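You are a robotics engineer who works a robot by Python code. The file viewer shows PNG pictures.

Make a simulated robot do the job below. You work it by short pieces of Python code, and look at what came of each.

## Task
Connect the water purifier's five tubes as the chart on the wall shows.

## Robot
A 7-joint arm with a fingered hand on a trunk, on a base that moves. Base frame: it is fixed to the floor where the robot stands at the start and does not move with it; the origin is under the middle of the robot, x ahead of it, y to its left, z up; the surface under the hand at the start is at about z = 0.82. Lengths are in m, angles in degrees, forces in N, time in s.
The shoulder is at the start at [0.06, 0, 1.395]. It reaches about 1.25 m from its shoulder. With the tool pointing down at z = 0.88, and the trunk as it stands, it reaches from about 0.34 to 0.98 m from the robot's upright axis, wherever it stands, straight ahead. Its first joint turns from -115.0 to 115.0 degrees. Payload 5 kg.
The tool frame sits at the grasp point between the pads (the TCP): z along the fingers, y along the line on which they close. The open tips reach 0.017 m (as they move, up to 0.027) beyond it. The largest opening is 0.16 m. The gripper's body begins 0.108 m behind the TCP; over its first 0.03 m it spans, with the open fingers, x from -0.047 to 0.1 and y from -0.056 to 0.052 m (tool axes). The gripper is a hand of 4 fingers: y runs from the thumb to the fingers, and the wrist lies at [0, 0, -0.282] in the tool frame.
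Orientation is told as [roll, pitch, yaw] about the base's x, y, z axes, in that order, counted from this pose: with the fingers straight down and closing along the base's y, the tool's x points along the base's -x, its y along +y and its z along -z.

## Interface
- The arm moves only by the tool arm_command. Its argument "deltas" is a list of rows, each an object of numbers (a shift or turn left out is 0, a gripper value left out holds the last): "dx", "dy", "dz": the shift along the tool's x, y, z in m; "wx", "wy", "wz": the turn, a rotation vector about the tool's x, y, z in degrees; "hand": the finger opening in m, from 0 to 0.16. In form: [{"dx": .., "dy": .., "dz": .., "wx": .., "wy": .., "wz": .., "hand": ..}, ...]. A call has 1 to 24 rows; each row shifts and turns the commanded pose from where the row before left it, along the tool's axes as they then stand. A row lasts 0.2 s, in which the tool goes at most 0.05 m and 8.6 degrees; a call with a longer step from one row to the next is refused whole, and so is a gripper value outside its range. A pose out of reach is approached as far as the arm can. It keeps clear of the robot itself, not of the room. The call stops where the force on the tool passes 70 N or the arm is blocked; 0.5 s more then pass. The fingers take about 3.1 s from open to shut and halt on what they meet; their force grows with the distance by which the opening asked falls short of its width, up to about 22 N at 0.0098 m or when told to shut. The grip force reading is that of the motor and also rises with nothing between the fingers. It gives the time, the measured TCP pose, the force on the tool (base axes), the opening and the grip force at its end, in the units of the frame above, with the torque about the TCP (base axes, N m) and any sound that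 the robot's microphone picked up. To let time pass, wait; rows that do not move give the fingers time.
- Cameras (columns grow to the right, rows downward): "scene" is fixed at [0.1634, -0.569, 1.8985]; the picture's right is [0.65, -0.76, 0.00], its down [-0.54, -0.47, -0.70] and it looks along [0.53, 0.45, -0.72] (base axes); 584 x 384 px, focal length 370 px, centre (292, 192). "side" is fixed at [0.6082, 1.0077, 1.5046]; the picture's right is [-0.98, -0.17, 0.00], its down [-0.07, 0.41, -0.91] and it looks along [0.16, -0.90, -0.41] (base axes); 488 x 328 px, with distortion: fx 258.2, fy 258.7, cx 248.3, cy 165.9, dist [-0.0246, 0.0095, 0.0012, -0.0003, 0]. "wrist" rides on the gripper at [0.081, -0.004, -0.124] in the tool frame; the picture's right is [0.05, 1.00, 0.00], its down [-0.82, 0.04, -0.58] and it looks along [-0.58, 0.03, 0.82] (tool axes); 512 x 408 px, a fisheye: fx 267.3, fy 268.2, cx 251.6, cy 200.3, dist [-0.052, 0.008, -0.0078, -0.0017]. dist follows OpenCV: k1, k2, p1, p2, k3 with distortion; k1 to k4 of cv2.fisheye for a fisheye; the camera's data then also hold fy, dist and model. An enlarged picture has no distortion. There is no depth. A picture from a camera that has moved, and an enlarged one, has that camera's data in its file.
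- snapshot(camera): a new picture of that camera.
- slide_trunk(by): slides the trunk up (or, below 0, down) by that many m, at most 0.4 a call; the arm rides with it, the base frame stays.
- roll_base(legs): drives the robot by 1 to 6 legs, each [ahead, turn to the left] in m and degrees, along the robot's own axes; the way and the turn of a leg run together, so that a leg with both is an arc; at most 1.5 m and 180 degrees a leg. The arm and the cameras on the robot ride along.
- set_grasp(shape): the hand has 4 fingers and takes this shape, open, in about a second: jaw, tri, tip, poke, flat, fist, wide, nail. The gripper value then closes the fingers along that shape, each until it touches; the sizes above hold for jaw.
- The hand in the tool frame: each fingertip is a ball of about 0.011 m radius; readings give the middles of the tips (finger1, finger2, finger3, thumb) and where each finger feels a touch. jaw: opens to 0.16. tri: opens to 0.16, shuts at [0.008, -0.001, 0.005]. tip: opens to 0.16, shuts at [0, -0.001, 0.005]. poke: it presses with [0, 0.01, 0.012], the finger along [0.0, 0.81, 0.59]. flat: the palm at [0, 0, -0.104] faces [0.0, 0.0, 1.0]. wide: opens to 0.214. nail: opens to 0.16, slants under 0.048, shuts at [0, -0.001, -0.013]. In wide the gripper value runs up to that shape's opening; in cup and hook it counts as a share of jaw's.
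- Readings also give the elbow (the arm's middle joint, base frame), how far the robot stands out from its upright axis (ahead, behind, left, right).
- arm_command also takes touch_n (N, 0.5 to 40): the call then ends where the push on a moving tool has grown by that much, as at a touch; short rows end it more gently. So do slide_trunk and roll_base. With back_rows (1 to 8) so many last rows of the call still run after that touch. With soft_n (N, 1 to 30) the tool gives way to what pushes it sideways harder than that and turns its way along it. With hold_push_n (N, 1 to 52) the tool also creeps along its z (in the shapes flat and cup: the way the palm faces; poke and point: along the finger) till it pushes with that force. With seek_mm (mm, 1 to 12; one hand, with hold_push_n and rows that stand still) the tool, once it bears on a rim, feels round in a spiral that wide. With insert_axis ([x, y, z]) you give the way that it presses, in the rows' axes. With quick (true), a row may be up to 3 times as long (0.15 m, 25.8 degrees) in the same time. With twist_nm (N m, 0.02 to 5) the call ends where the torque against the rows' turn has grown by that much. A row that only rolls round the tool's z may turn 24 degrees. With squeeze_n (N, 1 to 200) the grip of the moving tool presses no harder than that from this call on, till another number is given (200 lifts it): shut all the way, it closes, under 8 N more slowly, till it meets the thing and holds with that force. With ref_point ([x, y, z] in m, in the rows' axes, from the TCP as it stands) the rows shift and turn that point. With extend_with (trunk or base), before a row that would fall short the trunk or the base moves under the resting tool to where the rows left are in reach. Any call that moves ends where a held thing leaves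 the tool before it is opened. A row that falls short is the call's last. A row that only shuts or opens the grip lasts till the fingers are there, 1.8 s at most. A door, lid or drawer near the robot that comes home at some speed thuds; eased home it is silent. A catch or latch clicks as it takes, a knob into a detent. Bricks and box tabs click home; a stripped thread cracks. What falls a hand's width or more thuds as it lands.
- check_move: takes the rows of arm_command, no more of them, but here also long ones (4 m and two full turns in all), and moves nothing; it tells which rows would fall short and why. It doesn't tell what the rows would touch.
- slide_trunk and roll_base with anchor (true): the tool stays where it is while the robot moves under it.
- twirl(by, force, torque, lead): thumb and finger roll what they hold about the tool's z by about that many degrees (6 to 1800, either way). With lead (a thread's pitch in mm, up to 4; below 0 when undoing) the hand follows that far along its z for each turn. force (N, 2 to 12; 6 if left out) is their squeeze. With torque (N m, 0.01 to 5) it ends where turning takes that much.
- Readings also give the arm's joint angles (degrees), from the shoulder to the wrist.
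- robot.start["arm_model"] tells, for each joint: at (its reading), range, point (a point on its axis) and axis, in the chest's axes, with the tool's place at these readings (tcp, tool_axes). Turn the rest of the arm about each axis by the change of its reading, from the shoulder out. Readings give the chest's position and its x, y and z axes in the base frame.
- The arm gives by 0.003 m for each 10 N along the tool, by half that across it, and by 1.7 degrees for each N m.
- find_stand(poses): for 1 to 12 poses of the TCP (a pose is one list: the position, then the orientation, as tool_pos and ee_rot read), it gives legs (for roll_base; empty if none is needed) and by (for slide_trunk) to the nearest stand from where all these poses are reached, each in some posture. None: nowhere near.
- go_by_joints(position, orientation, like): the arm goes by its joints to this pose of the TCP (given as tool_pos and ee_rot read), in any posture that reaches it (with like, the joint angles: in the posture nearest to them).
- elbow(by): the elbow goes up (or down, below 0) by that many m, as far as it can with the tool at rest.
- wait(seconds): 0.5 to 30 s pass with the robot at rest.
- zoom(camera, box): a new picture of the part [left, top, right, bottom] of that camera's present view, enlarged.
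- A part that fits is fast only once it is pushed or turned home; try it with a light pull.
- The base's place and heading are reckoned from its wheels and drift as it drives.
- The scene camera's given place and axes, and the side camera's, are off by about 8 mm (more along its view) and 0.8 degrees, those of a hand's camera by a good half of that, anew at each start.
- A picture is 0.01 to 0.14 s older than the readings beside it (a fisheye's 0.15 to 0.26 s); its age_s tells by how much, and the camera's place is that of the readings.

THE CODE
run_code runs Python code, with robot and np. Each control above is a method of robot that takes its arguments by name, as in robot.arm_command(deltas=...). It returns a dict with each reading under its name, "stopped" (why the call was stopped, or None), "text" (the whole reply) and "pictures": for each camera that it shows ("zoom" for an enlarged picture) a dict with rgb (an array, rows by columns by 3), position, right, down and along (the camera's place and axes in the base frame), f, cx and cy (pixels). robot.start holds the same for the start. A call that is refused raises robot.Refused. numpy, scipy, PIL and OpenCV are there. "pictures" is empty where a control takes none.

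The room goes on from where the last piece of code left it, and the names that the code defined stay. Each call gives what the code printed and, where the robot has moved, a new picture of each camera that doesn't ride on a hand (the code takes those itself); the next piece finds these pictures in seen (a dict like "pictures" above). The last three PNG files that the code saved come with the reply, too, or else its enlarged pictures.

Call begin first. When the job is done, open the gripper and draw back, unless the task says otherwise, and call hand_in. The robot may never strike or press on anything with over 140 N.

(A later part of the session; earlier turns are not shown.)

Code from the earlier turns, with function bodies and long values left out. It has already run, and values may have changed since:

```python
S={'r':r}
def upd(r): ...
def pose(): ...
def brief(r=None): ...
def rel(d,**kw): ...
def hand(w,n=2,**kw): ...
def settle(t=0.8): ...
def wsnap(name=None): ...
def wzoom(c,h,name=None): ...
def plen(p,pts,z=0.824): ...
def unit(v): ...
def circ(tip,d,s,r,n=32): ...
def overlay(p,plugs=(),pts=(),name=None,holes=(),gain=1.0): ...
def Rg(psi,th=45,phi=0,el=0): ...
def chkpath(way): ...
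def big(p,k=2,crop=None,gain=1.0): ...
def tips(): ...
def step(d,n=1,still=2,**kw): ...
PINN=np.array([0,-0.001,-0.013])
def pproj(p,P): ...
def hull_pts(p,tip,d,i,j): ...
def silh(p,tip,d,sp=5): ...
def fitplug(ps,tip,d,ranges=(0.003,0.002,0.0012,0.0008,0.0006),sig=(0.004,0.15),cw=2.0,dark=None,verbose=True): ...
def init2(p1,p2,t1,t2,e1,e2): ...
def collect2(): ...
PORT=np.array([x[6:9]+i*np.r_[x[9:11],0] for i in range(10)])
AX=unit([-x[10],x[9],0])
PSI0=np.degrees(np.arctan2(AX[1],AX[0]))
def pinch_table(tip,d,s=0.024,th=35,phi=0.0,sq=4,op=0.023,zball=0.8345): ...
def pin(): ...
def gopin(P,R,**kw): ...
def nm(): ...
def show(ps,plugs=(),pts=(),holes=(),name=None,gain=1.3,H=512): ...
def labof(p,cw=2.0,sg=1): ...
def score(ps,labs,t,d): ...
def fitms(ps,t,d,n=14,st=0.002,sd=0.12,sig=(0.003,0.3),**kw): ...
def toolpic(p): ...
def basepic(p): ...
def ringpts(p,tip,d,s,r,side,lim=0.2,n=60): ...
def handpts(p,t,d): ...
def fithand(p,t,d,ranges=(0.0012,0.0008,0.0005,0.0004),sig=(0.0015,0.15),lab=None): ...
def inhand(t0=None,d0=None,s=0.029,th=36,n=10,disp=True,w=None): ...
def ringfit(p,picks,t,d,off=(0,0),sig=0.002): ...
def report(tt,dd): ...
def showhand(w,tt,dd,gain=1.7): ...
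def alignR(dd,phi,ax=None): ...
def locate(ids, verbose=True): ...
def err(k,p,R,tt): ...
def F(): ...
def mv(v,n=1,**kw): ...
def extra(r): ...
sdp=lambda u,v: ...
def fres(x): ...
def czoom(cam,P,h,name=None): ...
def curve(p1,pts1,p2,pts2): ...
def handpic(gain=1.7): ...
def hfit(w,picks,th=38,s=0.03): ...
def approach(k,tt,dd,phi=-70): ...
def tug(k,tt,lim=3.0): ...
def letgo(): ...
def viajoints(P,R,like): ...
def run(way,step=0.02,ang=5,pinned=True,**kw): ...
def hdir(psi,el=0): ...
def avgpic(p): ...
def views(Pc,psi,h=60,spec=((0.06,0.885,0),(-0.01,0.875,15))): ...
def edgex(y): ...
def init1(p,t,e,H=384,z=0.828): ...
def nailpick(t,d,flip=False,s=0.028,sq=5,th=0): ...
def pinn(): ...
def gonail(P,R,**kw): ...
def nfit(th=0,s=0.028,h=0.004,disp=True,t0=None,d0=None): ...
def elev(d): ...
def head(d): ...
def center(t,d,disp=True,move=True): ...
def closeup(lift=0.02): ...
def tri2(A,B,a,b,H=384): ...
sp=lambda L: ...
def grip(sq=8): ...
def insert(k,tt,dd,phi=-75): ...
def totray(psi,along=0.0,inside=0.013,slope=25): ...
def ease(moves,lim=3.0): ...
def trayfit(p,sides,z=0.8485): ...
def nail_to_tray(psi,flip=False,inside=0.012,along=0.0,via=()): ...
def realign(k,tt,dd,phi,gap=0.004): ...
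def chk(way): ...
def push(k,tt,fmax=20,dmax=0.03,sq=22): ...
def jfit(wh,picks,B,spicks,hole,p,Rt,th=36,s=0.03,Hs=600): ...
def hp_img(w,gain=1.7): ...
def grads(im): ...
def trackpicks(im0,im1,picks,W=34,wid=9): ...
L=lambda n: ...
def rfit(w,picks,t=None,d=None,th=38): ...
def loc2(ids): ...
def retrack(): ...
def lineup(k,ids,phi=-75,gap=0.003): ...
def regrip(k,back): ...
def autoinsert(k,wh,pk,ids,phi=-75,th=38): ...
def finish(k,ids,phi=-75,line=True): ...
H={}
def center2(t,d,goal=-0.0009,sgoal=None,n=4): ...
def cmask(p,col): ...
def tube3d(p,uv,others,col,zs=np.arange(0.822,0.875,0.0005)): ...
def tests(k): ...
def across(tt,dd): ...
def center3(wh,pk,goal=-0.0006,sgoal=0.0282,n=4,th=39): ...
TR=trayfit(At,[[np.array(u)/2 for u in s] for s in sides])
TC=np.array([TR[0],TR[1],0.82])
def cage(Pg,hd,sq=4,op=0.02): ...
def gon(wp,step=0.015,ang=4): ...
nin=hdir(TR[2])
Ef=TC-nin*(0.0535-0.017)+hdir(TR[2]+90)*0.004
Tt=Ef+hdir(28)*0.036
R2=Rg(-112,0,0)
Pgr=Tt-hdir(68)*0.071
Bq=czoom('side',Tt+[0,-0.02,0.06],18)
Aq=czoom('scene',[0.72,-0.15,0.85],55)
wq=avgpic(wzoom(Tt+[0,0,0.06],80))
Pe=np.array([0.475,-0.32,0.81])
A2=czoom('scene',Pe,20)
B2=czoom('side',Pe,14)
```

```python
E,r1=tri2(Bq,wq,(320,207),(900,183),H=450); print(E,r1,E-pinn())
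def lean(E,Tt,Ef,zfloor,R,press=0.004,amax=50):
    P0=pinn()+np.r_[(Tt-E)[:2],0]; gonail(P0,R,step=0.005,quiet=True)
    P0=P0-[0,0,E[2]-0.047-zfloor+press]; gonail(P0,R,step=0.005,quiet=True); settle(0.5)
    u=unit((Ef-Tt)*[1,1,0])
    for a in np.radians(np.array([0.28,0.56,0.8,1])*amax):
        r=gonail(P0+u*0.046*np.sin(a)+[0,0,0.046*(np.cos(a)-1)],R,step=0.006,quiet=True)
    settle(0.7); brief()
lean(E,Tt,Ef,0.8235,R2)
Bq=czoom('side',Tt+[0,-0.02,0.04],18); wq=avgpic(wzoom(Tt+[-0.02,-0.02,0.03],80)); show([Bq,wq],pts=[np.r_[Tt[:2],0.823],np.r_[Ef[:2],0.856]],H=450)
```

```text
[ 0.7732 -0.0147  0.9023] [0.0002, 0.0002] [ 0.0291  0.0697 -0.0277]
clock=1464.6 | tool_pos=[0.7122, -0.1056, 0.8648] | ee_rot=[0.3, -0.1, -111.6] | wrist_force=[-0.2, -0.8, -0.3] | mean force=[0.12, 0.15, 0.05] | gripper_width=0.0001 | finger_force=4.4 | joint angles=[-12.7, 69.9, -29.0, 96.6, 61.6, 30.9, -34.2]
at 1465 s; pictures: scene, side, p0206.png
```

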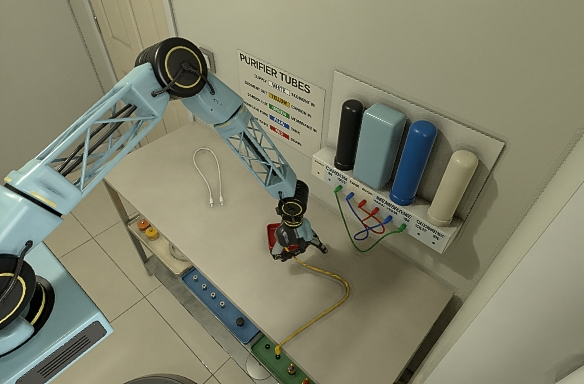

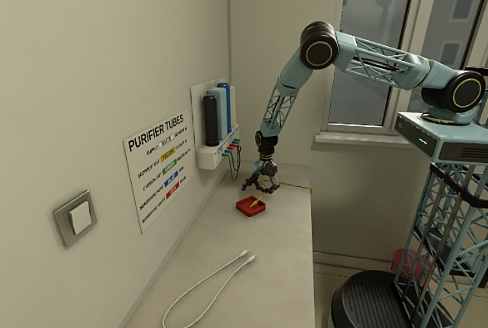

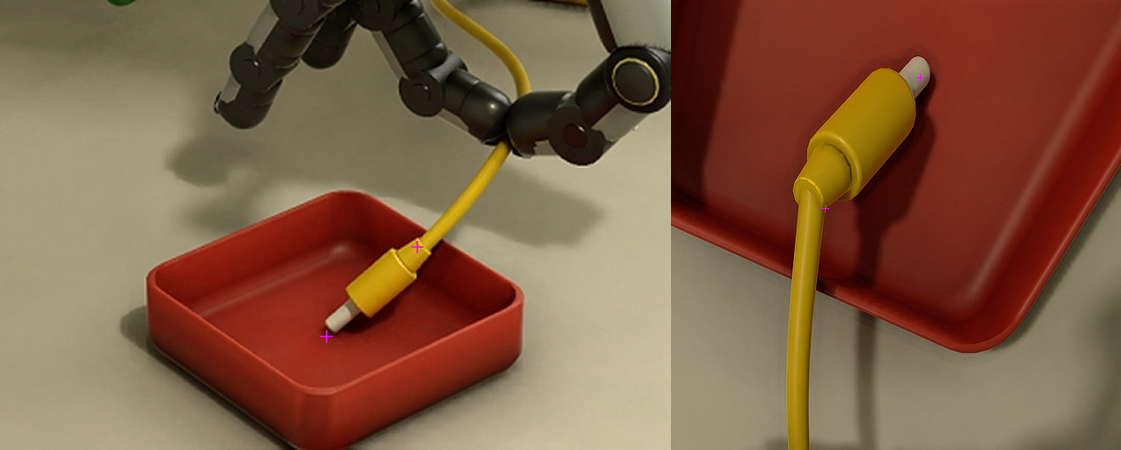

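```python
rel([-0.001,-0.002,-0.022],step=0.005,quiet=True); settle(0.5)
hand(0.008,1); hand(0.02,1); settle(0.7); rel([0,0,0.055],step=0.01,quiet=True)
upd(robot.set_grasp(shape='tip')); hand(0.05,1); settle(0.5)
Pc=np.array([0.752,-0.028,0.84])
B=czoom('side',Pc,16); w=avgpic(wzoom(Pc,70)); A=czoom('scene',[0.68,-0.17,0.85],60); show([B,w],H=450); show([A],H=450)
```

```text
at 1475 s; pictures: scene, side, p0207.png, p0208.png
```

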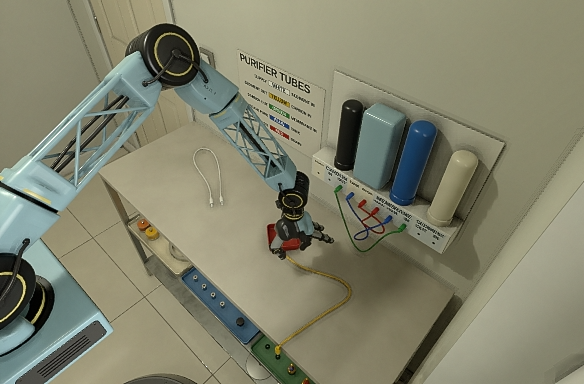

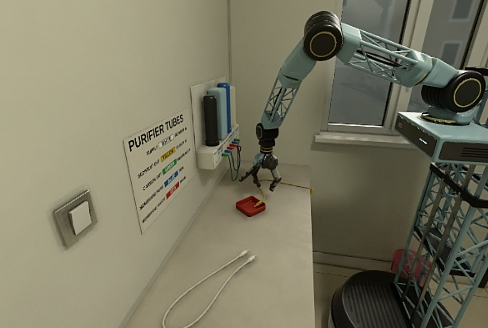

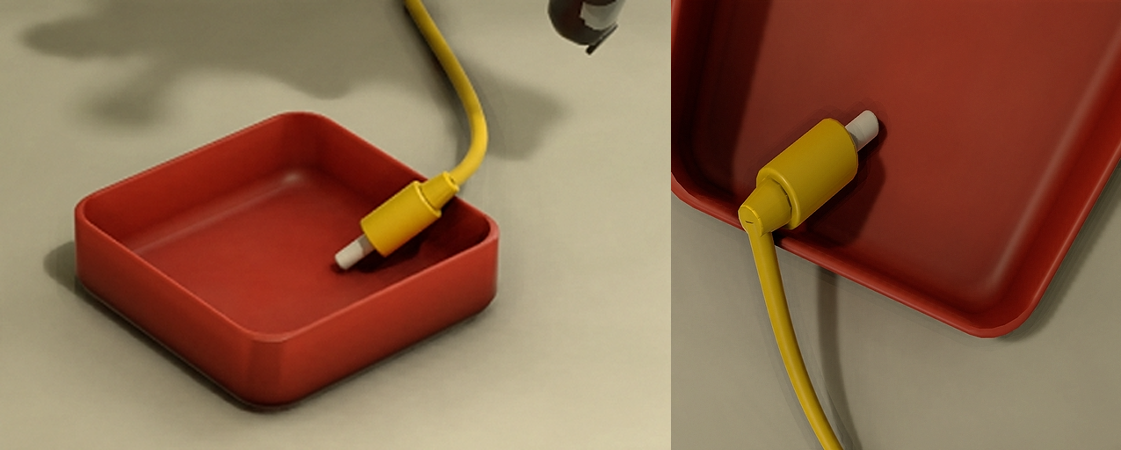

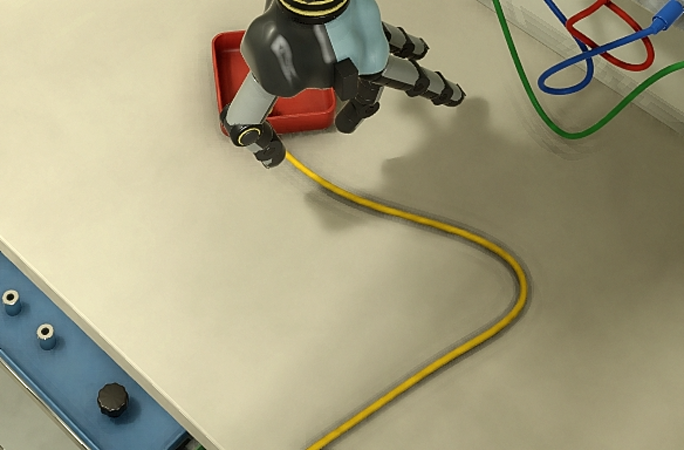

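```python
k5=w['rgb'].shape[0]/450; TP=[]
for uv in [(764,250),(773,295),(787,345),(805,395),(828,440)]:
    P,sc=tube3d(w,np.array([uv[0]-671,uv[1]])*k5,[B],'yellow',zs=np.arange(0.825,0.858,0.0005)); TP.append(P); print(np.round(P,4),round(sc,2))
E,r1=tri2(B,w,(452,181),(751,217),H=450); print('E',E,r1,[round(np.linalg.norm(P-E),3) for P in TP])
show([B,w],pts=TP,H=450)
```

```text
[ 0.7139 -0.0409  0.8535] 0.92
[ 0.7118 -0.0519  0.8505] 0.83
[ 0.7101 -0.0661  0.8465] 0.84
[ 0.7096 -0.0828  0.843 ] 0.87
[ 0.711  -0.1016  0.837 ] 0.97
E [ 0.7138 -0.0332  0.8582] [0.0004, 0.0004] [np.float64(0.009), np.float64(0.02), np.float64(0.035), np.float64(0.052), np.float64(0.072)]
at 1475 s; pictures: p0209.png
```

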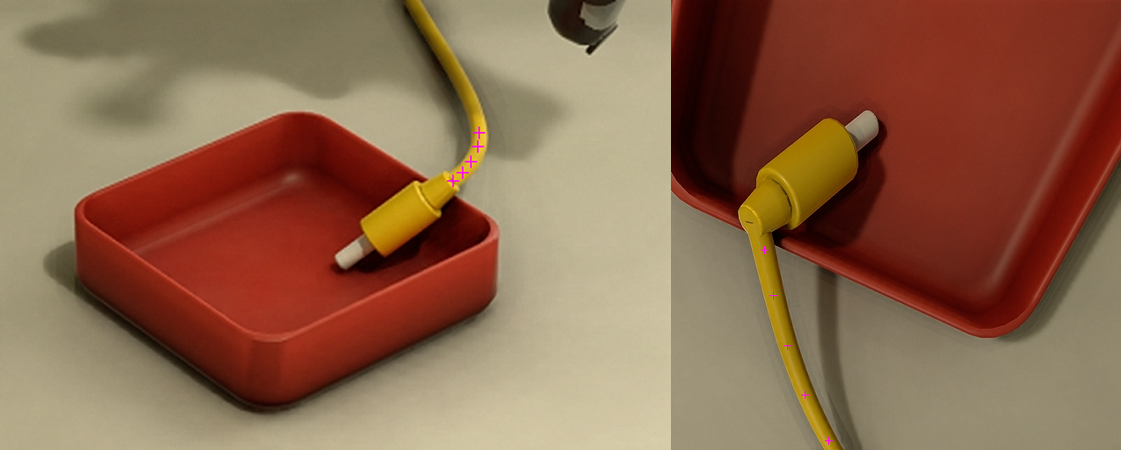

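```python
Pg=np.array([0.7113,-0.105,0.836]); R2=Rg(-85,0,4,-8)
run([(Pg+[0,0,0.07],R2)],step=0.015)
upd(robot.set_grasp(shape='nail')); hand(0.022,2)
gonail(Pg+[0,0,0.03],R2,step=0.012,quiet=True); gonail(Pg+[0,0,0.007],R2,step=0.005,touch_n=3,quiet=True); settle(0.5)
w1=avgpic(wzoom(Pg,50))
hand(0.0,2,squeeze_n=4); brief()
w2=wzoom([252,185],70)
rel([0,0,0.02],step=0.008,quiet=True); settle(0.5)
show([w1,w2,czoom('side',pinn()+[0,0.03,0],18)],H=384)
```

```text
clock=1476.7 | tool_pos=[0.7129, -0.1038, 0.9112] | ee_rot=[3.7, 8.2, -85.3] | wrist_force=[-0.6, 0.1, -0.2] | gripper_width=0.0493 | finger_force=0.1 | joint angles=[-2.3, 62.7, -20.0, 99.5, 59.4, 31.2, -66.1]
clock=1486.5 | tool_pos=[0.7134, -0.1031, 0.8308] | ee_rot=[4.2, 8.0, -84.9] | wrist_force=[0.7, -0.6, -0.7] | mean force=[0.01, 0.07, 0.18] | gripper_width=0.0 | finger_force=4.2 | joint angles=[0.7, 69.9, -15.6, 95.2, 62.7, 26.5, -70.3]
at 1488 s; pictures: scene, side, p0210.png
```

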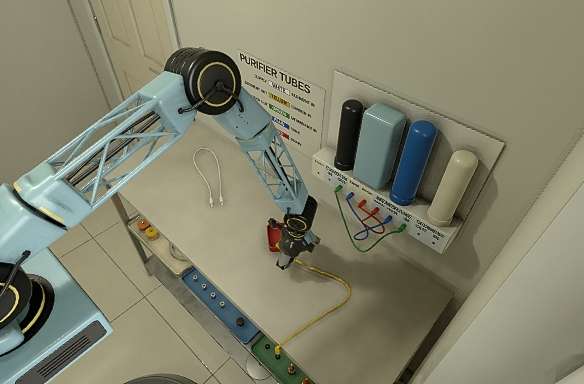

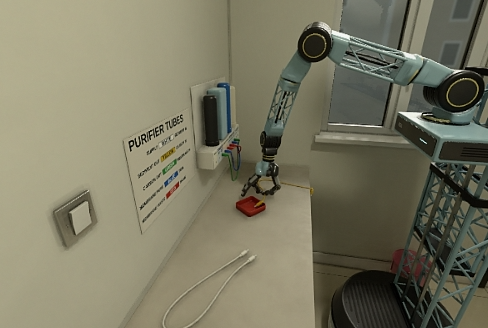

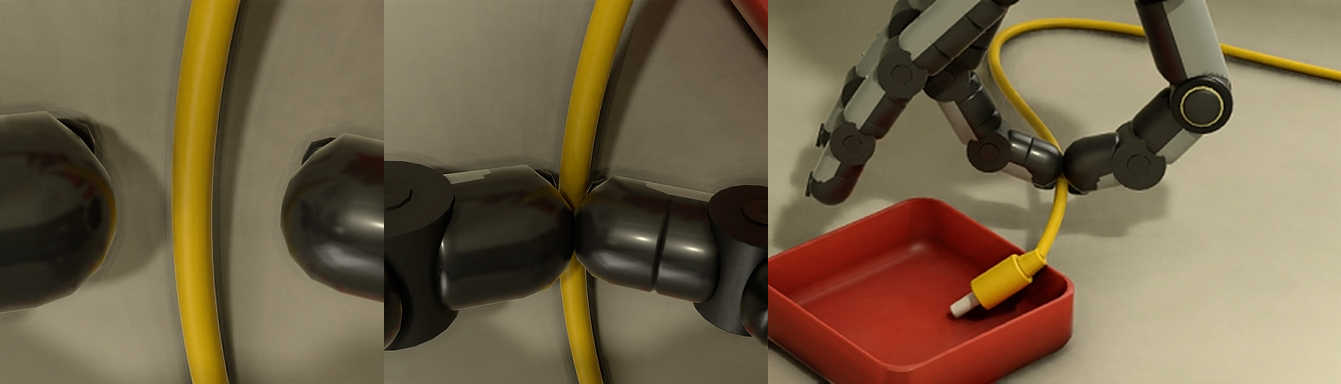

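```python
Ef=TC-nin*(0.0535-0.021)-hdir(TR[2]+90)*0.002; Tt=Ef+hdir(42)*0.035; print(Ef,Tt)
R2=Rg(-88,0,4,-8)
gon([([0.715,-0.10,0.925],R2),([0.785,-0.11,0.925],R2),([0.76,-0.09,0.92],R2)],step=0.012); settle(1.5)
Bq=czoom('side',Tt+[0,-0.02,0.06],18); wq=avgpic(wzoom(Tt+[0,0,0.06],80)); Aq=czoom('scene',[0.68,-0.17,0.85],60)
show([Bq,wq],pts=[np.r_[Tt[:2],0.823]],H=450); show([Aq],H=450)
```

```text
[ 0.7461 -0.0376  0.82  ] [ 0.7721 -0.0142  0.82  ]
clock=1492.7 | tool_pos=[0.7623, -0.0883, 0.9055] | ee_rot=[4.3, 7.7, -88.2] | wrist_force=[-0.6, 1.0, -1.0] | gripper_width=0.0 | finger_force=3.7 | joint angles=[-5.4, 65.6, -22.1, 92.9, 58.3, 33.7, -57.4]
at 1495 s; pictures: scene, side, p0211.png, p0212.png
```

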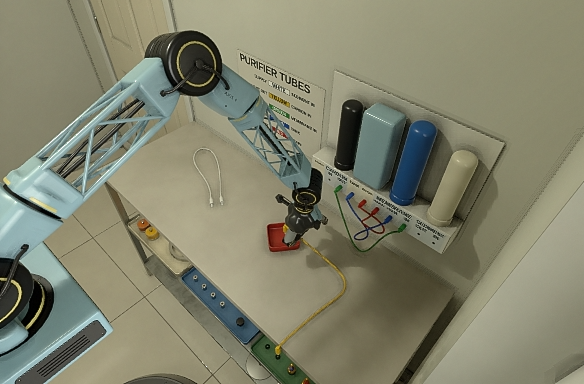

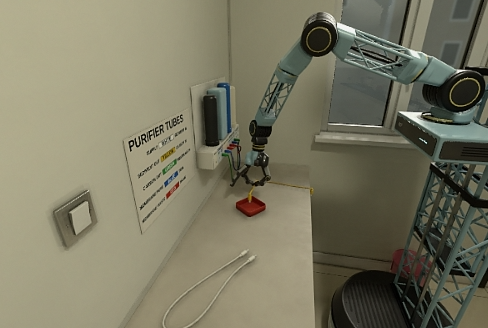

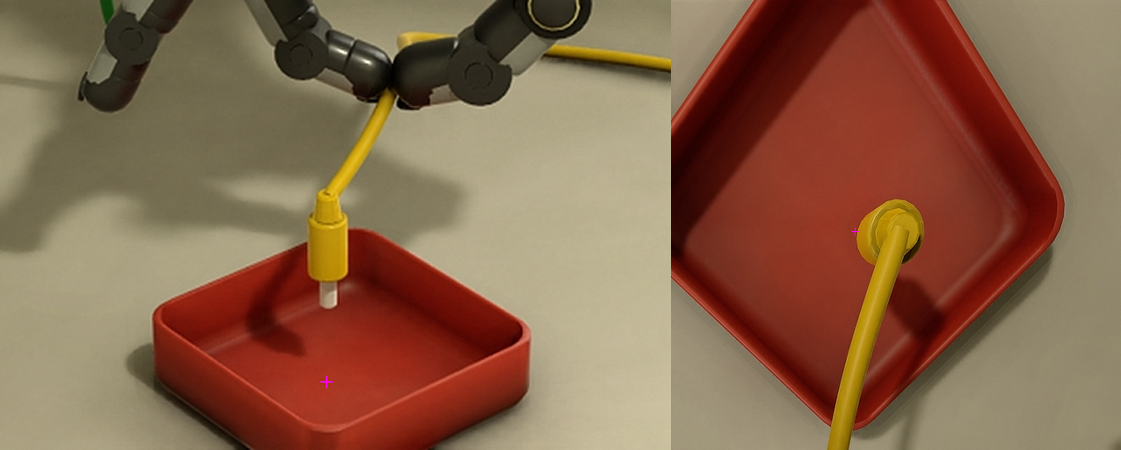

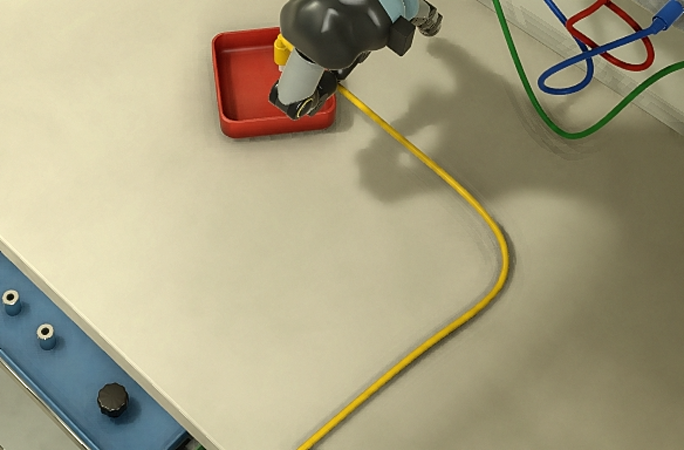

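```python
E,r1=tri2(Bq,wq,(329,196),(901,229),H=450); print(E,r1,E-pinn())
Ef=TC-nin*(0.0535-0.023)-hdir(TR[2]+90)*0.004; Tt=Ef+hdir(42)*0.034
lean(E,Tt,Ef,0.8235,R2,amax=47)
print(pinn()); rel([0,-0.001,0.848-pinn()[2]],step=0.005,quiet=True); settle(0.5); B0=czoom('side',Tt+[0,-0.02,0.04],18)
hand(0.008,1); hand(0.02,1); settle(0.7); rel([0,0,0.055],step=0.01,quiet=True)
upd(robot.set_grasp(shape='tip')); hand(0.05,1); settle(0.5)
Pc=np.array([0.755,-0.025,0.84])
B=czoom('side',Pc,16); w=avgpic(wzoom(Pc,70)); show([B0],H=384); show([B,w],H=450)
```

```text
[ 0.7728 -0.0176  0.9021] [0.0006, 0.0006] [ 0.0121  0.073  -0.016 ]
clock=1501.9 | tool_pos=[0.7398, -0.1081, 0.8543] | ee_rot=[4.0, 8.1, -88.0] | wrist_force=[-0.3, -0.3, -1.2] | mean force=[0.08, 0.09, -0.36] | gripper_width=0.0 | finger_force=4.4 | joint angles=[-1.3, 69.2, -18.8, 92.6, 60.3, 30.3, -62.7]
[ 0.738  -0.11    0.8671]
at 1512 s; pictures: scene, side, p0213.png, p0214.png
```

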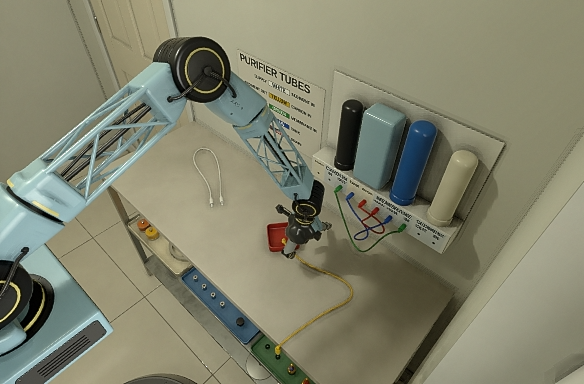

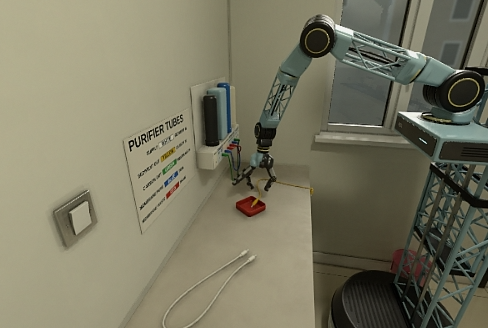

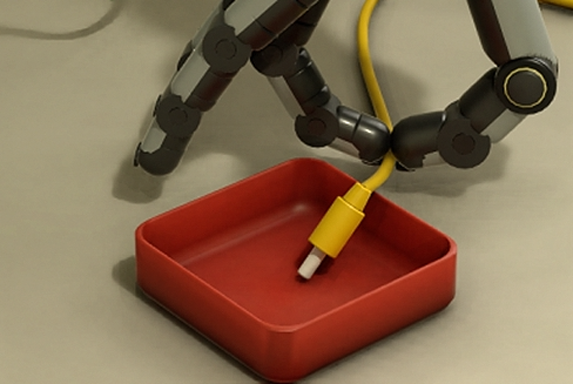

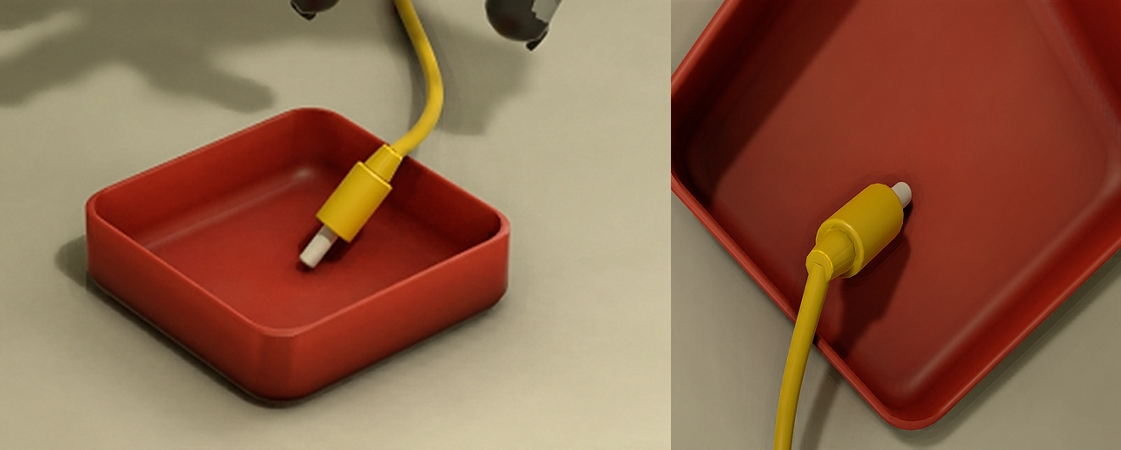

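```python
t0,r1=tri2(B,w,(305,264),(903,191),H=450); e0,r2=tri2(B,w,(394,150),(820,264),H=450); print(t0,r1,e0,r2,np.linalg.norm(t0-e0))
d0=unit(t0-e0); print(head(d0),elev(d0))
t,d=fitms([w,B],t0,d0,n=6,st=0.001,sd=0.04); show([B,w],[(t,d)],H=384)
G=t-d*0.028
run([(np.array([0.73,-0.05,0.96]),Rg(-60,0,0))],step=0.02)
print(chk([(np.r_[G[:2],0.93],Rg(0,0,0)),(np.r_[G[:2],0.90],Rg(head(d),0,0)),(G,Rg(head(d),42,0,elev(d)))]))
```

```text
[ 0.7642 -0.0184  0.8273] [0.0001, 0.0001] [ 0.7377 -0.0407  0.8618] [0.0001, 0.0001] 0.04892413665234609
39.975370775224576 -44.863084036209145
scores [np.float64(0.99), np.float64(0.99), np.float64(0.99), np.float64(0.99), np.float64(0.99)] tip [ 0.7642 -0.0189  0.8275] d [ 0.5439  0.4555 -0.7048] heading 39.9 elev -44.8
clock=1513.8 | tool_pos=[0.7325, -0.0485, 0.965] | ee_rot=[-0.5, -0.1, -59.7] | wrist_force=[0.0, 0.5, -0.4] | gripper_width=0.0508 | finger_force=0.1 | joint angles=[-16.0, 59.6, -27.1, 98.8, 44.8, 33.3, -68.6]
6 every row is in reach
fingertips at the last pose, as now bent (base frame): [[0.646, 0.044, 0.865], [0.724, -0.004, 0.846], [0.69, 0.085, 0.865], [0.771, -0.06, 0.848]]
True
at 1514 s; pictures: scene, side, p0215.png
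```

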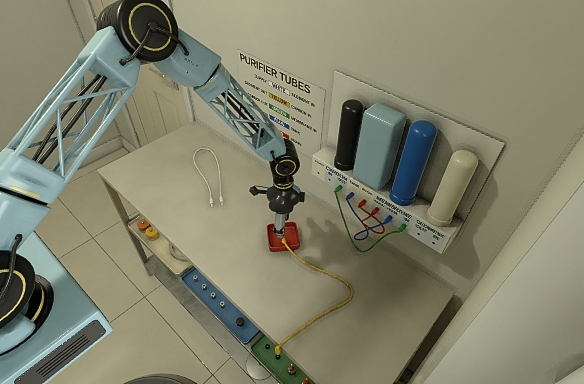

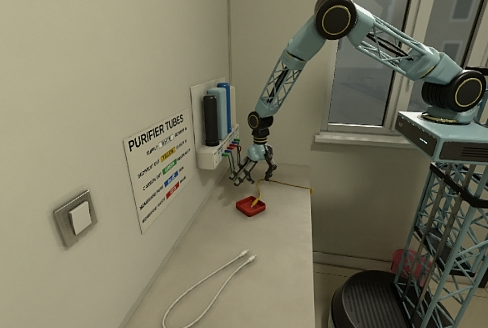

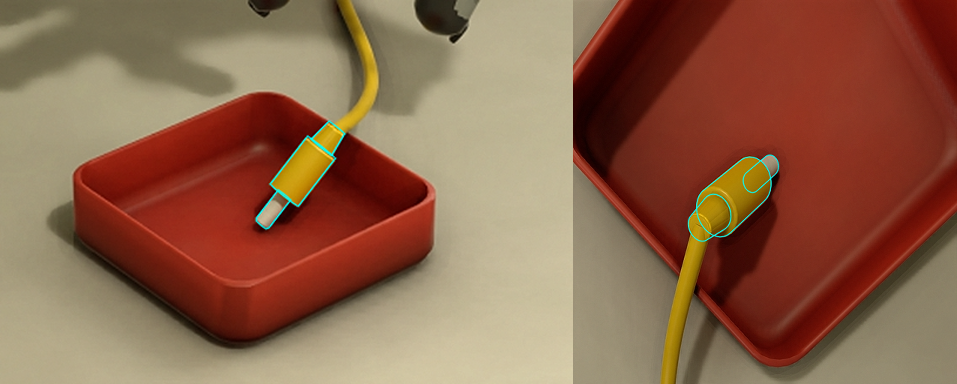

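```python
R=Rg(head(d),45,0,elev(d))
run([(np.r_[G[:2],0.93],Rg(0,0,0)),(np.r_[G[:2],0.90],R)],step=0.02); hand(0.025,2)
gopin(G+[0,0,0.02],R,step=0.008,quiet=True); gopin(G,R,step=0.004,touch_n=2.5,quiet=True); brief()
tt,dd=center2(t,d,goal=-0.0006,sgoal=0.0282); wh=handpic(1.5)
def tests(k,th=43): return [(PORT[k]-AX*0.012,Rg(PSI0,th,-75)),(PORT[k]-AX*0.012,Rg(PSI0,th-5,-75,-8)),(PORT[k]-AX*0.012,Rg(PSI0,th+6,-75,8))]
way=[(pin()+[0,0,0.05],Rg(35,45,0,-40)),(np.array([0.72,-0.17,0.97]),Rg(5,45,-15,-30)),(np.array([0.745,-0.39,1.045]),Rg(-8,44,-70,-4)),(PORT[8]-AX*0.046,Rg(PSI0,44,-75))]
chk(way+tests(8)); print(S['r']['elbow'])
```

```text
clock=1519.1 | tool_pos=[0.748, -0.0295, 0.9062] | ee_rot=[0.4, 0.3, 40.0] | wrist_force=[0.1, -0.4, -0.6] | gripper_width=0.0508 | finger_force=0.0 | joint angles=[-1.4, 62.4, -5.4, 93.5, 11.4, 25.2, -141.4]
clock=1524.4 | tool_pos=[0.7512, -0.0307, 0.8532] | ee_rot=[-0.1, -0.2, 40.2] | wrist_force=[-0.8, -0.1, -0.3] | gripper_width=0.0254 | finger_force=0.2 | joint angles=[-0.5, 67.6, -4.2, 90.6, 10.5, 21.9, -141.1]
scores [np.float64(0.91), np.float64(0.9), np.float64(0.9), np.float64(0.9), np.float64(0.9)] tip [-0.0142 -0.0013  0.0219] d [-0.6976  0.0019  0.7165] heading 179.8 elev 45.8
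s 0.0261 across 2.55 mm, y -0.29 mm
scores [np.float64(0.88), np.float64(0.88), np.float64(0.88), np.float64(0.87), np.float64(0.87)] tip [-0.0182 -0.0014  0.022 ] d [-0.7004  0.0002  0.7137] heading 180.0 elev 45.5
s 0.0289 across -0.23 mm, y -0.34 mm
scores [np.float64(0.87), np.float64(0.87), np.float64(0.86), np.float64(0.86), np.float64(0.86)] tip [-0.0179 -0.0004  0.0207] d [-0.7008  0.0019  0.7133] heading 179.8 elev 45.5
s 0.0277 across -0.96 mm, y 0.68 mm
scores [np.float64(0.87), np.float64(0.87), np.float64(0.87), np.float64(0.87), np.float64(0.87)] tip [-0.0179 -0.0004  0.0217] d [-0.7011  0.0006  0.713 ] heading 179.9 elev 45.5
s 0.0288 across -0.12 mm, y 0.71 mm
10 every row is in reach
fingertips at the last pose, as now bent (base frame): [[0.891, -0.39, 0.919], [0.91, -0.406, 1.021], [0.929, -0.345, 0.934], [0.901, -0.417, 1.067]]
[0.5366, -0.001, 1.5465]
at 1528 s; pictures: scene, side, p0216.png, p0217.png
```

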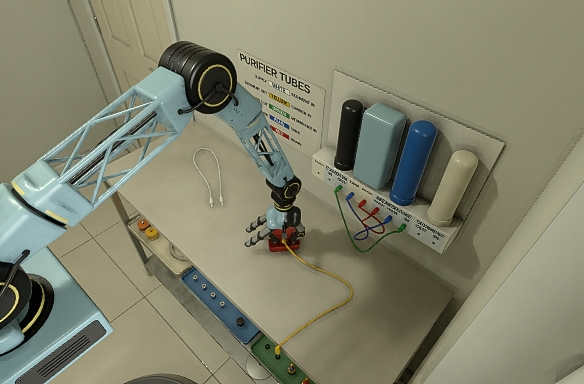

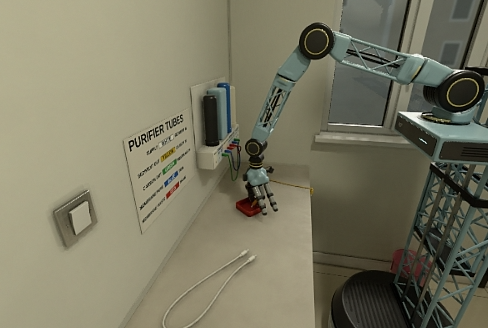

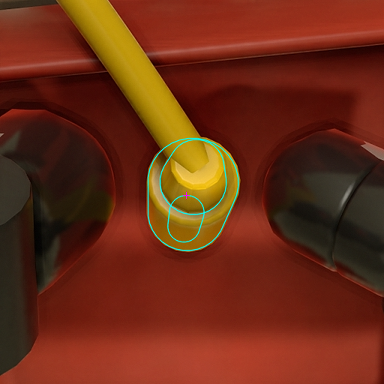

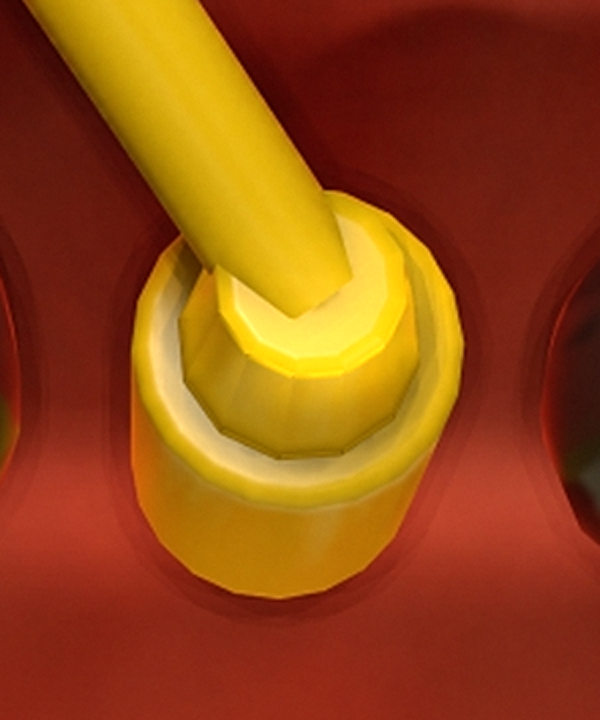

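```python
pk={'front':[(131,450),(136,500),(160,548),(205,585),(255,598),(305,596),(355,574),(392,538)],'rear':[(183,235),(145,285),(132,345),(145,410),(190,470),(250,502),(315,508),(380,487),(435,440),(462,375),(459,305),(428,250)],'boot':[(216,272),(220,318),(250,358),(297,378),(345,374),(387,346),(409,300),(403,250),(372,208),(330,190)]}
center3(wh,pk,goal=-0.0006,sgoal=0.0285,th=44)
s_,o,y_,nn=across(H['tt'],H['dd'])
if abs(o+0.0006)<0.0006 and 0.0265<s_<0.0305 and grip(8):
    if run(way[:3],step=0.024,ang=7):
        A1=czoom('scene',[0.75,-0.33,0.95],60)
        gopin(PORT[8]-AX*0.10,way[3][1],step=0.024,quiet=True); f=S['r']['wrist_force']; print(f)
        if np.linalg.norm(f)<4 and S['r']['gripper_width']>0.008:
            gopin(*way[3],step=0.015,quiet=True)
        settle(0.5); brief()
        wh=handpic(1.5); show([A1,czoom('scene',[0.85,-0.35,1.0],50)],H=450)
```

```text
rms px 1.041144505595883
tip [-0.0208 -0.0004  0.025 ] theta 44.3 yaw -0.3 s 0.0288 off [-0.0001  0.0008 -0.0001]
s 0.0288 across -0.20 y 0.76
{'front': ([0, 1], 0.94), 'rear': ([0, 1], 0.93), 'boot': ([0, 1], 0.86)} t 1528.9
rms px 1.0427776021187678
tip [-0.0209 -0.0004  0.0251] theta 44.2 yaw -0.3 s 0.0290 off [-0.0002  0.0008 -0.0002]
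s 0.0285 across -0.31 y 0.75
grip 1531.1 0.011 7.9 [None, [-0.0001, 0.008, 0.0064], None, [0.0002, -0.0059, 0.0034]]
clock=1537.4 | tool_pos=[0.7438, -0.3852, 1.0459] | ee_rot=[-72.9, -10.6, 33.5] | wrist_force=[0.1, -0.6, -0.7] | gripper_width=0.0111 | finger_force=8.5 | joint angles=[-15.9, 74.7, -38.8, 111.7, 40.2, -45.9, -138.6]
    touch [None, [0.0007, 0.0075, 0.0061], None, [0.0003, -0.0075, 0.0037]]
[-0.7, 0.2, -0.1]
clock=1541.1 | tool_pos=[0.8691, -0.4066, 1.045] | ee_rot=[-79.4, -10.3, 41.5] | wrist_force=[-0.3, -0.1, -0.9] | mean force=[-0.46, -0.23, -0.19] | gripper_width=0.0111 | finger_force=7.9 | joint angles=[-12.3, 81.3, -41.1, 94.1, 41.5, -44.7, -144.1]
    touch [None, [-0.0004, 0.0082, 0.0057], None, [-0.0005, -0.007, 0.0036]]
at 1541 s; pictures: scene, side, p0218.png, p0219.png
```

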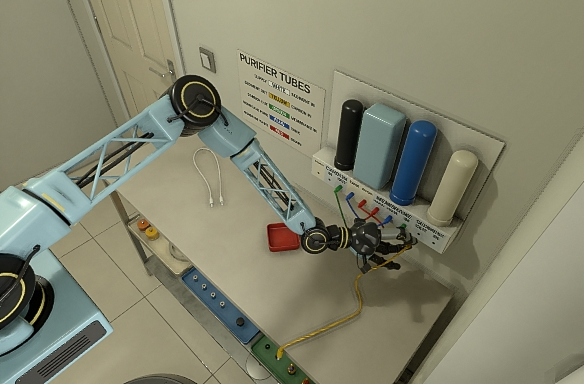

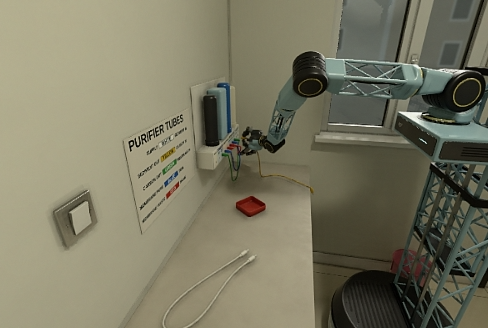

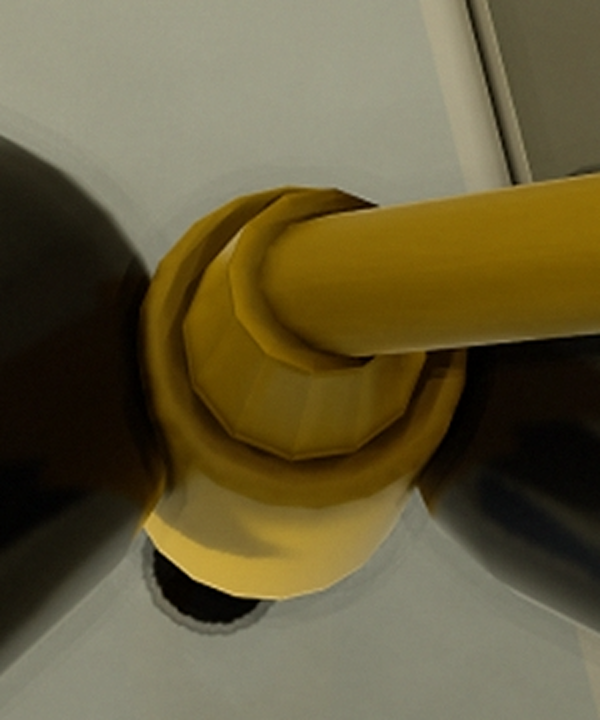

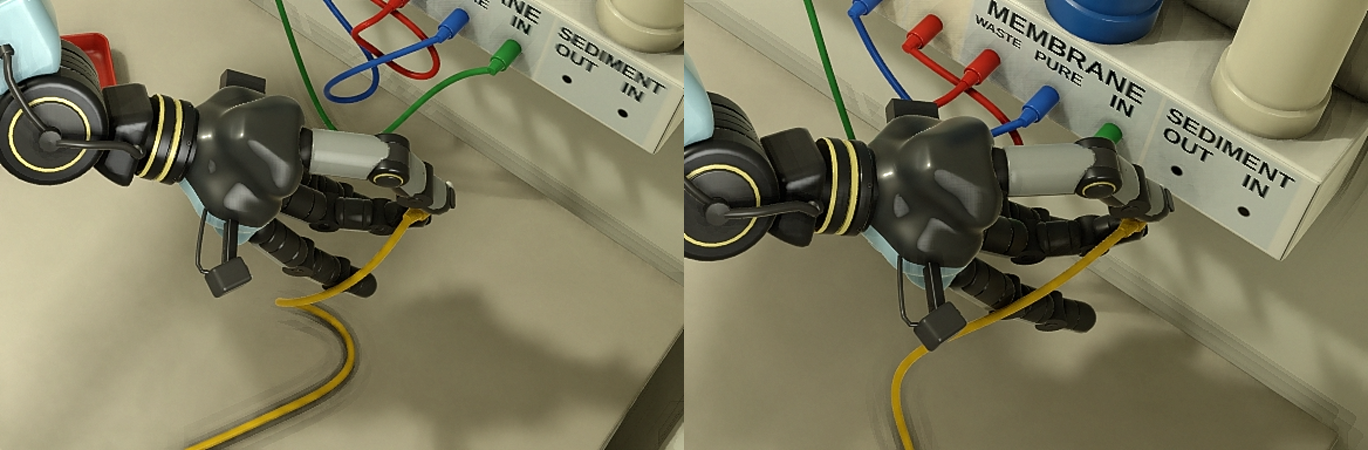

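```python
pk={'front':[(144,528),(165,558),(200,583),(240,597),(283,598),(325,587),(360,566),(387,535)],'rear':[(290,187),(240,196),(190,228),(153,278),(140,335),(150,398),(205,472),(255,500),(318,506),(385,487),(440,435),(464,375)],'boot':[(376,206),(335,188),(288,194),(248,222),(229,265),(236,315),(268,356),(313,373),(360,368)]}
ok=autoinsert(8,wh,pk,[9,8],-75,th=43); print(ok); brief()
show([H['last'],czoom('side',PORT[8]-AX*0.015,12),czoom('scene',PORT[8]-AX*0.05,45)],H=384)
```

```text
rms px 1.259242432485698
tip [-0.0213 -0.0011  0.0257] theta 44.0 yaw -1.9 s 0.0297 off [0.     0.0008 0.0001]
{'front': ([0, 1], 0.9), 'rear': ([0, 0], 0.91), 'boot': ([0, 0], 0.83)} t 1542.8
rms px 1.2661976243243687
tip [-0.0216 -0.0011  0.0259] theta 43.8 yaw -1.8 s 0.0300 off [0.0001 0.0009 0.0001]
holes [9] corr mm [-0.2 -0.3 -1.2]
tip err mm [-0.7  0.5 -0.9] axis err [-0.2  0.2] [-0.1 -0.2 -0.4]
cmd 1.3 depth -0.3 [-0.1 -0.2 -0.8] 
cmd 3.3 depth 2.7 [-0.3 -0.1 -0.5] 
cmd 5.3 depth 5.1 [-1.4 -0.3  0.6] 
cmd 7.3 depth 5.9 [-3.5  0.2  0. ] 
cmd 9.3 depth 8.2 [-3.9  0.1 -0.2] 
cmd 11.3 depth 7.7 [-4.4 -0.4 -0.5] 
regrip 0.0096 [-0.1 -0.2  0.1] depth 0.009099411682090785
cmd 11.1 depth 8.9 [-3.3  0.8 -0.3] 
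cmd 13.1 depth 8.7 [-5.4  0.7  0.1] 
cmd 15.1 depth 10.4 [-9.2  1.4 -0.1] 
cmd 16.1 depth 10.7 [-10.5   1.3   0.1] 
cmd 17.1 depth 11.9 [-11.7   0.6  -0.1] 
cmd 18.1 depth 12.4 [-13.2   1.2  -0.2] 
cmd 19.1 depth 14.6 [-11.4   1.   -0.2] ['heard: snap']
cmd 20.1 depth 15.0 [-9.7  1.  -0.4] 
cmd 21.1 depth 16.3 [-10.2   1.1   0. ] 
cmd 22.1 depth 16.4 [-11.3   0.8  -0.1] 
cmd 23.1 depth 16.5 [-13.9   1.8  -0.2] 
tug: depth before 16.5, under pull 14.9 [3.3 0.3 0.4] []
relaxed [0.5 0.5 0.7]
True
clock=1572.4 | tool_pos=[0.8573, -0.3841, 1.0519] | ee_rot=[-77.8, -9.4, 41.3] | wrist_force=[0.5, -0.2, 0.0] | gripper_width=0.0306 | finger_force=0.1 | joint angles=[-14.7, 79.5, -41.3, 97.7, 41.0, -43.9, -144.0]
at 1572 s; pictures: scene, side, p0220.png
```

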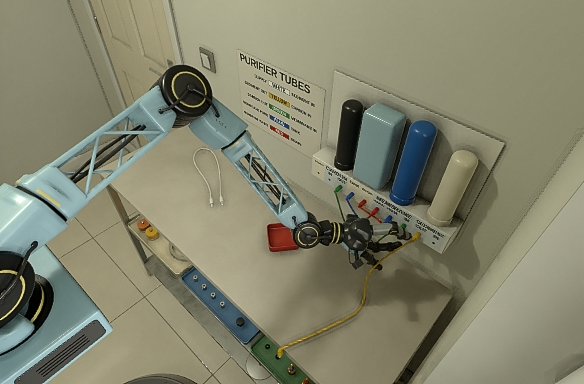

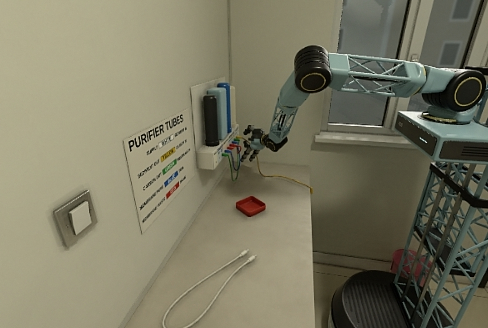

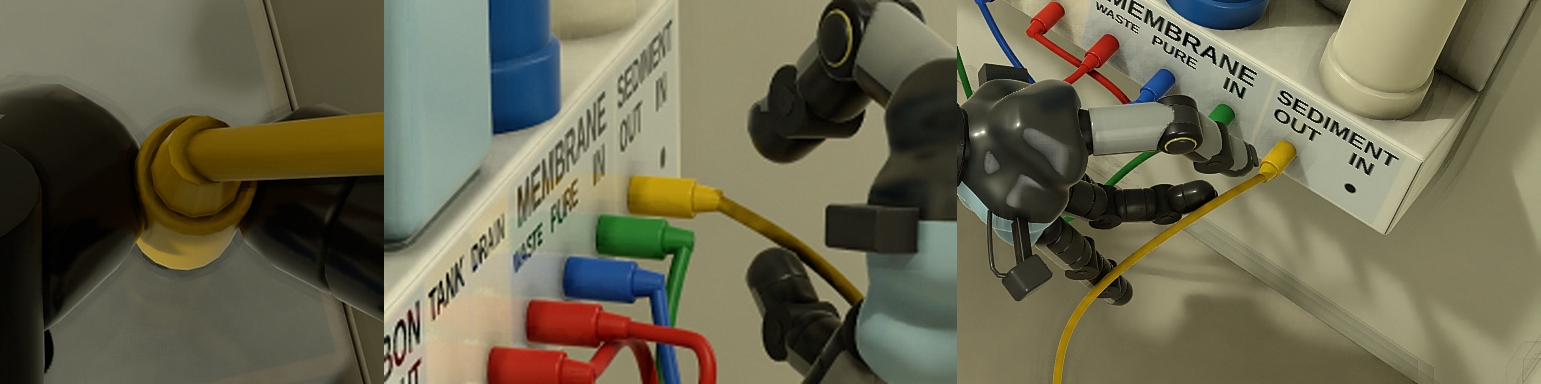

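```python
zt=pose()[1][:,2]
ease([-zt*0.04,[-0.03,0.04,0.0],[-0.03,0.04,0.03]],lim=2.5)
run([(np.array([0.66,-0.18,1.08]),Rg(-20,20,-35)),(np.array([0.58,-0.10,1.05]),Rg(-60,0,0))],step=0.025); settle(0.5)
A=czoom('scene',[0.68,-0.33,0.88],68); B=czoom('side',[0.66,-0.33,0.9],32); show([A,B],H=500)
```

```text
[ 0.835 -0.36   1.06 ] [-0.1  0.2  0. ] None
[ 0.803 -0.32   1.061] [-0.6  0.2  0.1] None
[ 0.774 -0.28   1.091] [ 0.   0.4 -0.4] None
clock=1587.4 | tool_pos=[0.5794, -0.1006, 1.055] | ee_rot=[0.2, -0.3, -59.9] | wrist_force=[-0.3, -0.4, -0.5] | gripper_width=0.0306 | finger_force=0.0 | joint angles=[-28.8, 51.4, -48.5, 123.6, 68.7, 38.8, -99.6]
at 1588 s; pictures: scene, side, p0221.png, p0222.png
```

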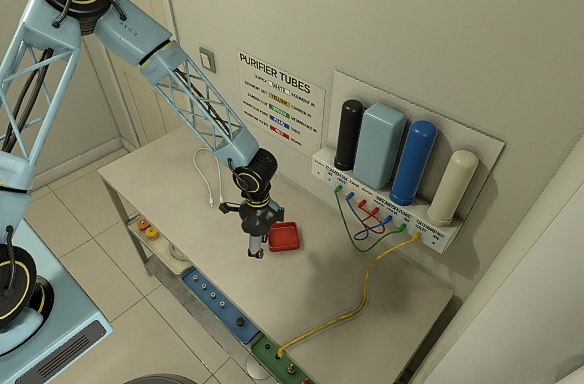

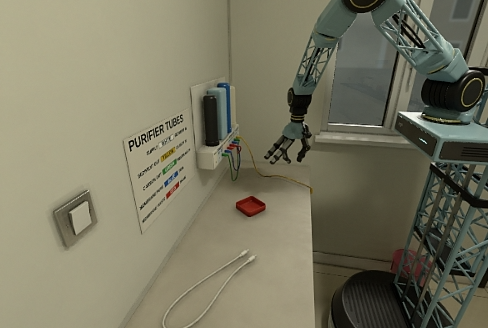

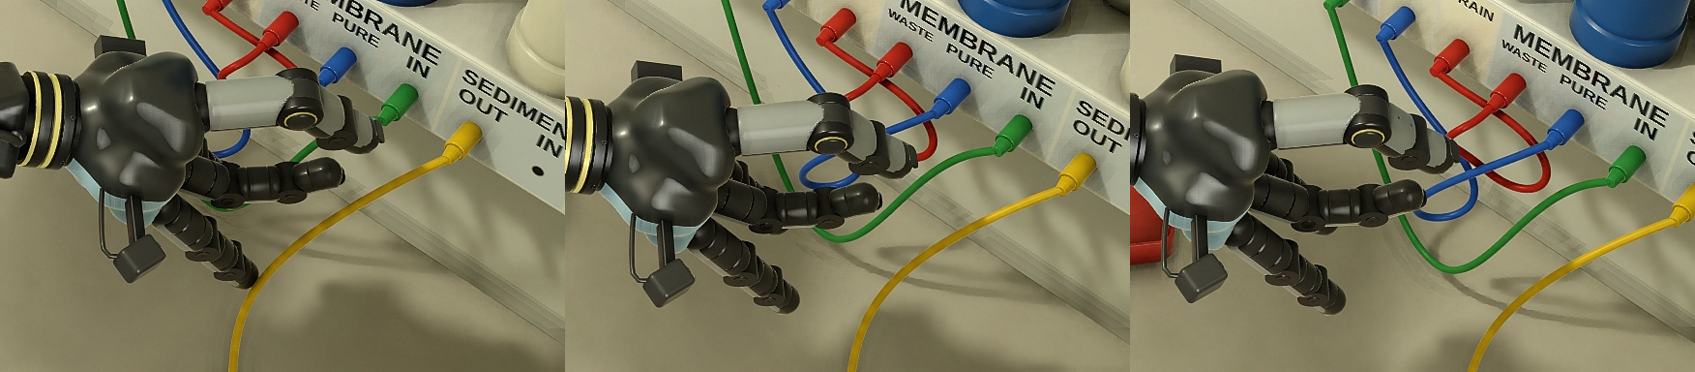

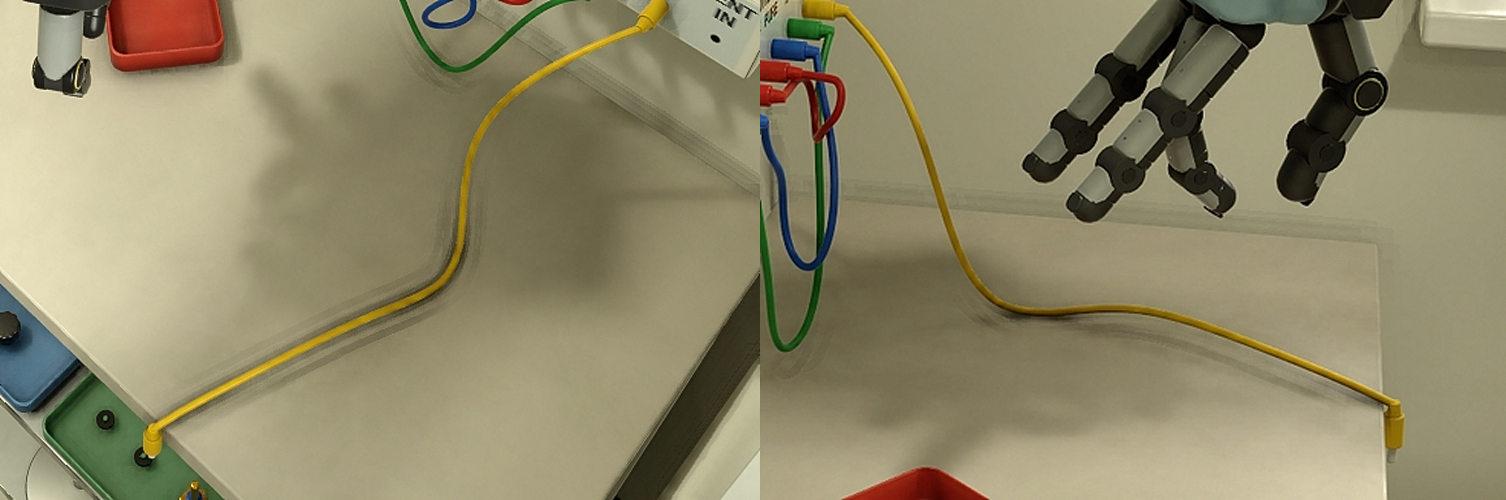

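```python
E,r1=tri2(A,B,(153,429),(1395,403),H=500); print(E,r1)
ka=A['rgb'].shape[0]/500; TP=[]
for uv in [(185,411),(215,394),(245,379),(290,356)]:
    P,sc=tube3d(A,np.array(uv)*ka,[B],'yellow',zs=np.arange(0.822,0.87,0.0005)); TP.append(P); print(np.round(P,4),round(sc,2),round(np.linalg.norm(P-E),3))
hd=head(TP[2]-TP[0]); print(hd)
viajoints(np.array([0.55,-0.25,0.99]),Rg(-40,0,0),[25,55,0,115,0,10,-75])
run([(np.r_[TP[1][:2],0.90],Rg(hd,0,0))],step=0.02); settle(0.6)
w=avgpic(wzoom(TP[1],90)); B=czoom('side',TP[1],14); show([w,B],pts=TP+[E],H=450); print(S['r']['elbow'])
```

```text
[ 0.4666 -0.2726  0.8233] [0.0012, 0.0012]
[ 0.4912 -0.2832  0.828 ] 0.52 0.027
[ 0.5157 -0.2934  0.8325] 0.5 0.054
[ 0.5396 -0.3043  0.8355] 0.52 0.08
[ 0.576  -0.3208  0.841 ] 0.6 0.121
-23.503219983037763
clock=1592.7 | tool_pos=[0.5504, -0.2487, 0.9898] | ee_rot=[-0.2, 0.3, -40.2] | wrist_force=[0.5, 0.1, 0.5] | gripper_width=0.0306 | finger_force=0.0 | joint angles=[27.6, 46.7, 0.7, 118.7, -2.4, 15.0, -74.8]
clock=1594.4 | tool_pos=[0.5168, -0.2947, 0.9044] | ee_rot=[0.1, -0.1, -23.5] | wrist_force=[0.0, 0.6, -0.3] | gripper_width=0.0306 | finger_force=0.1 | joint angles=[34.8, 56.3, 2.2, 116.2, -13.2, 7.7, -86.9]
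[0.4208, -0.2478, 1.6356]
at 1595 s; pictures: scene, side, p0223.png
```

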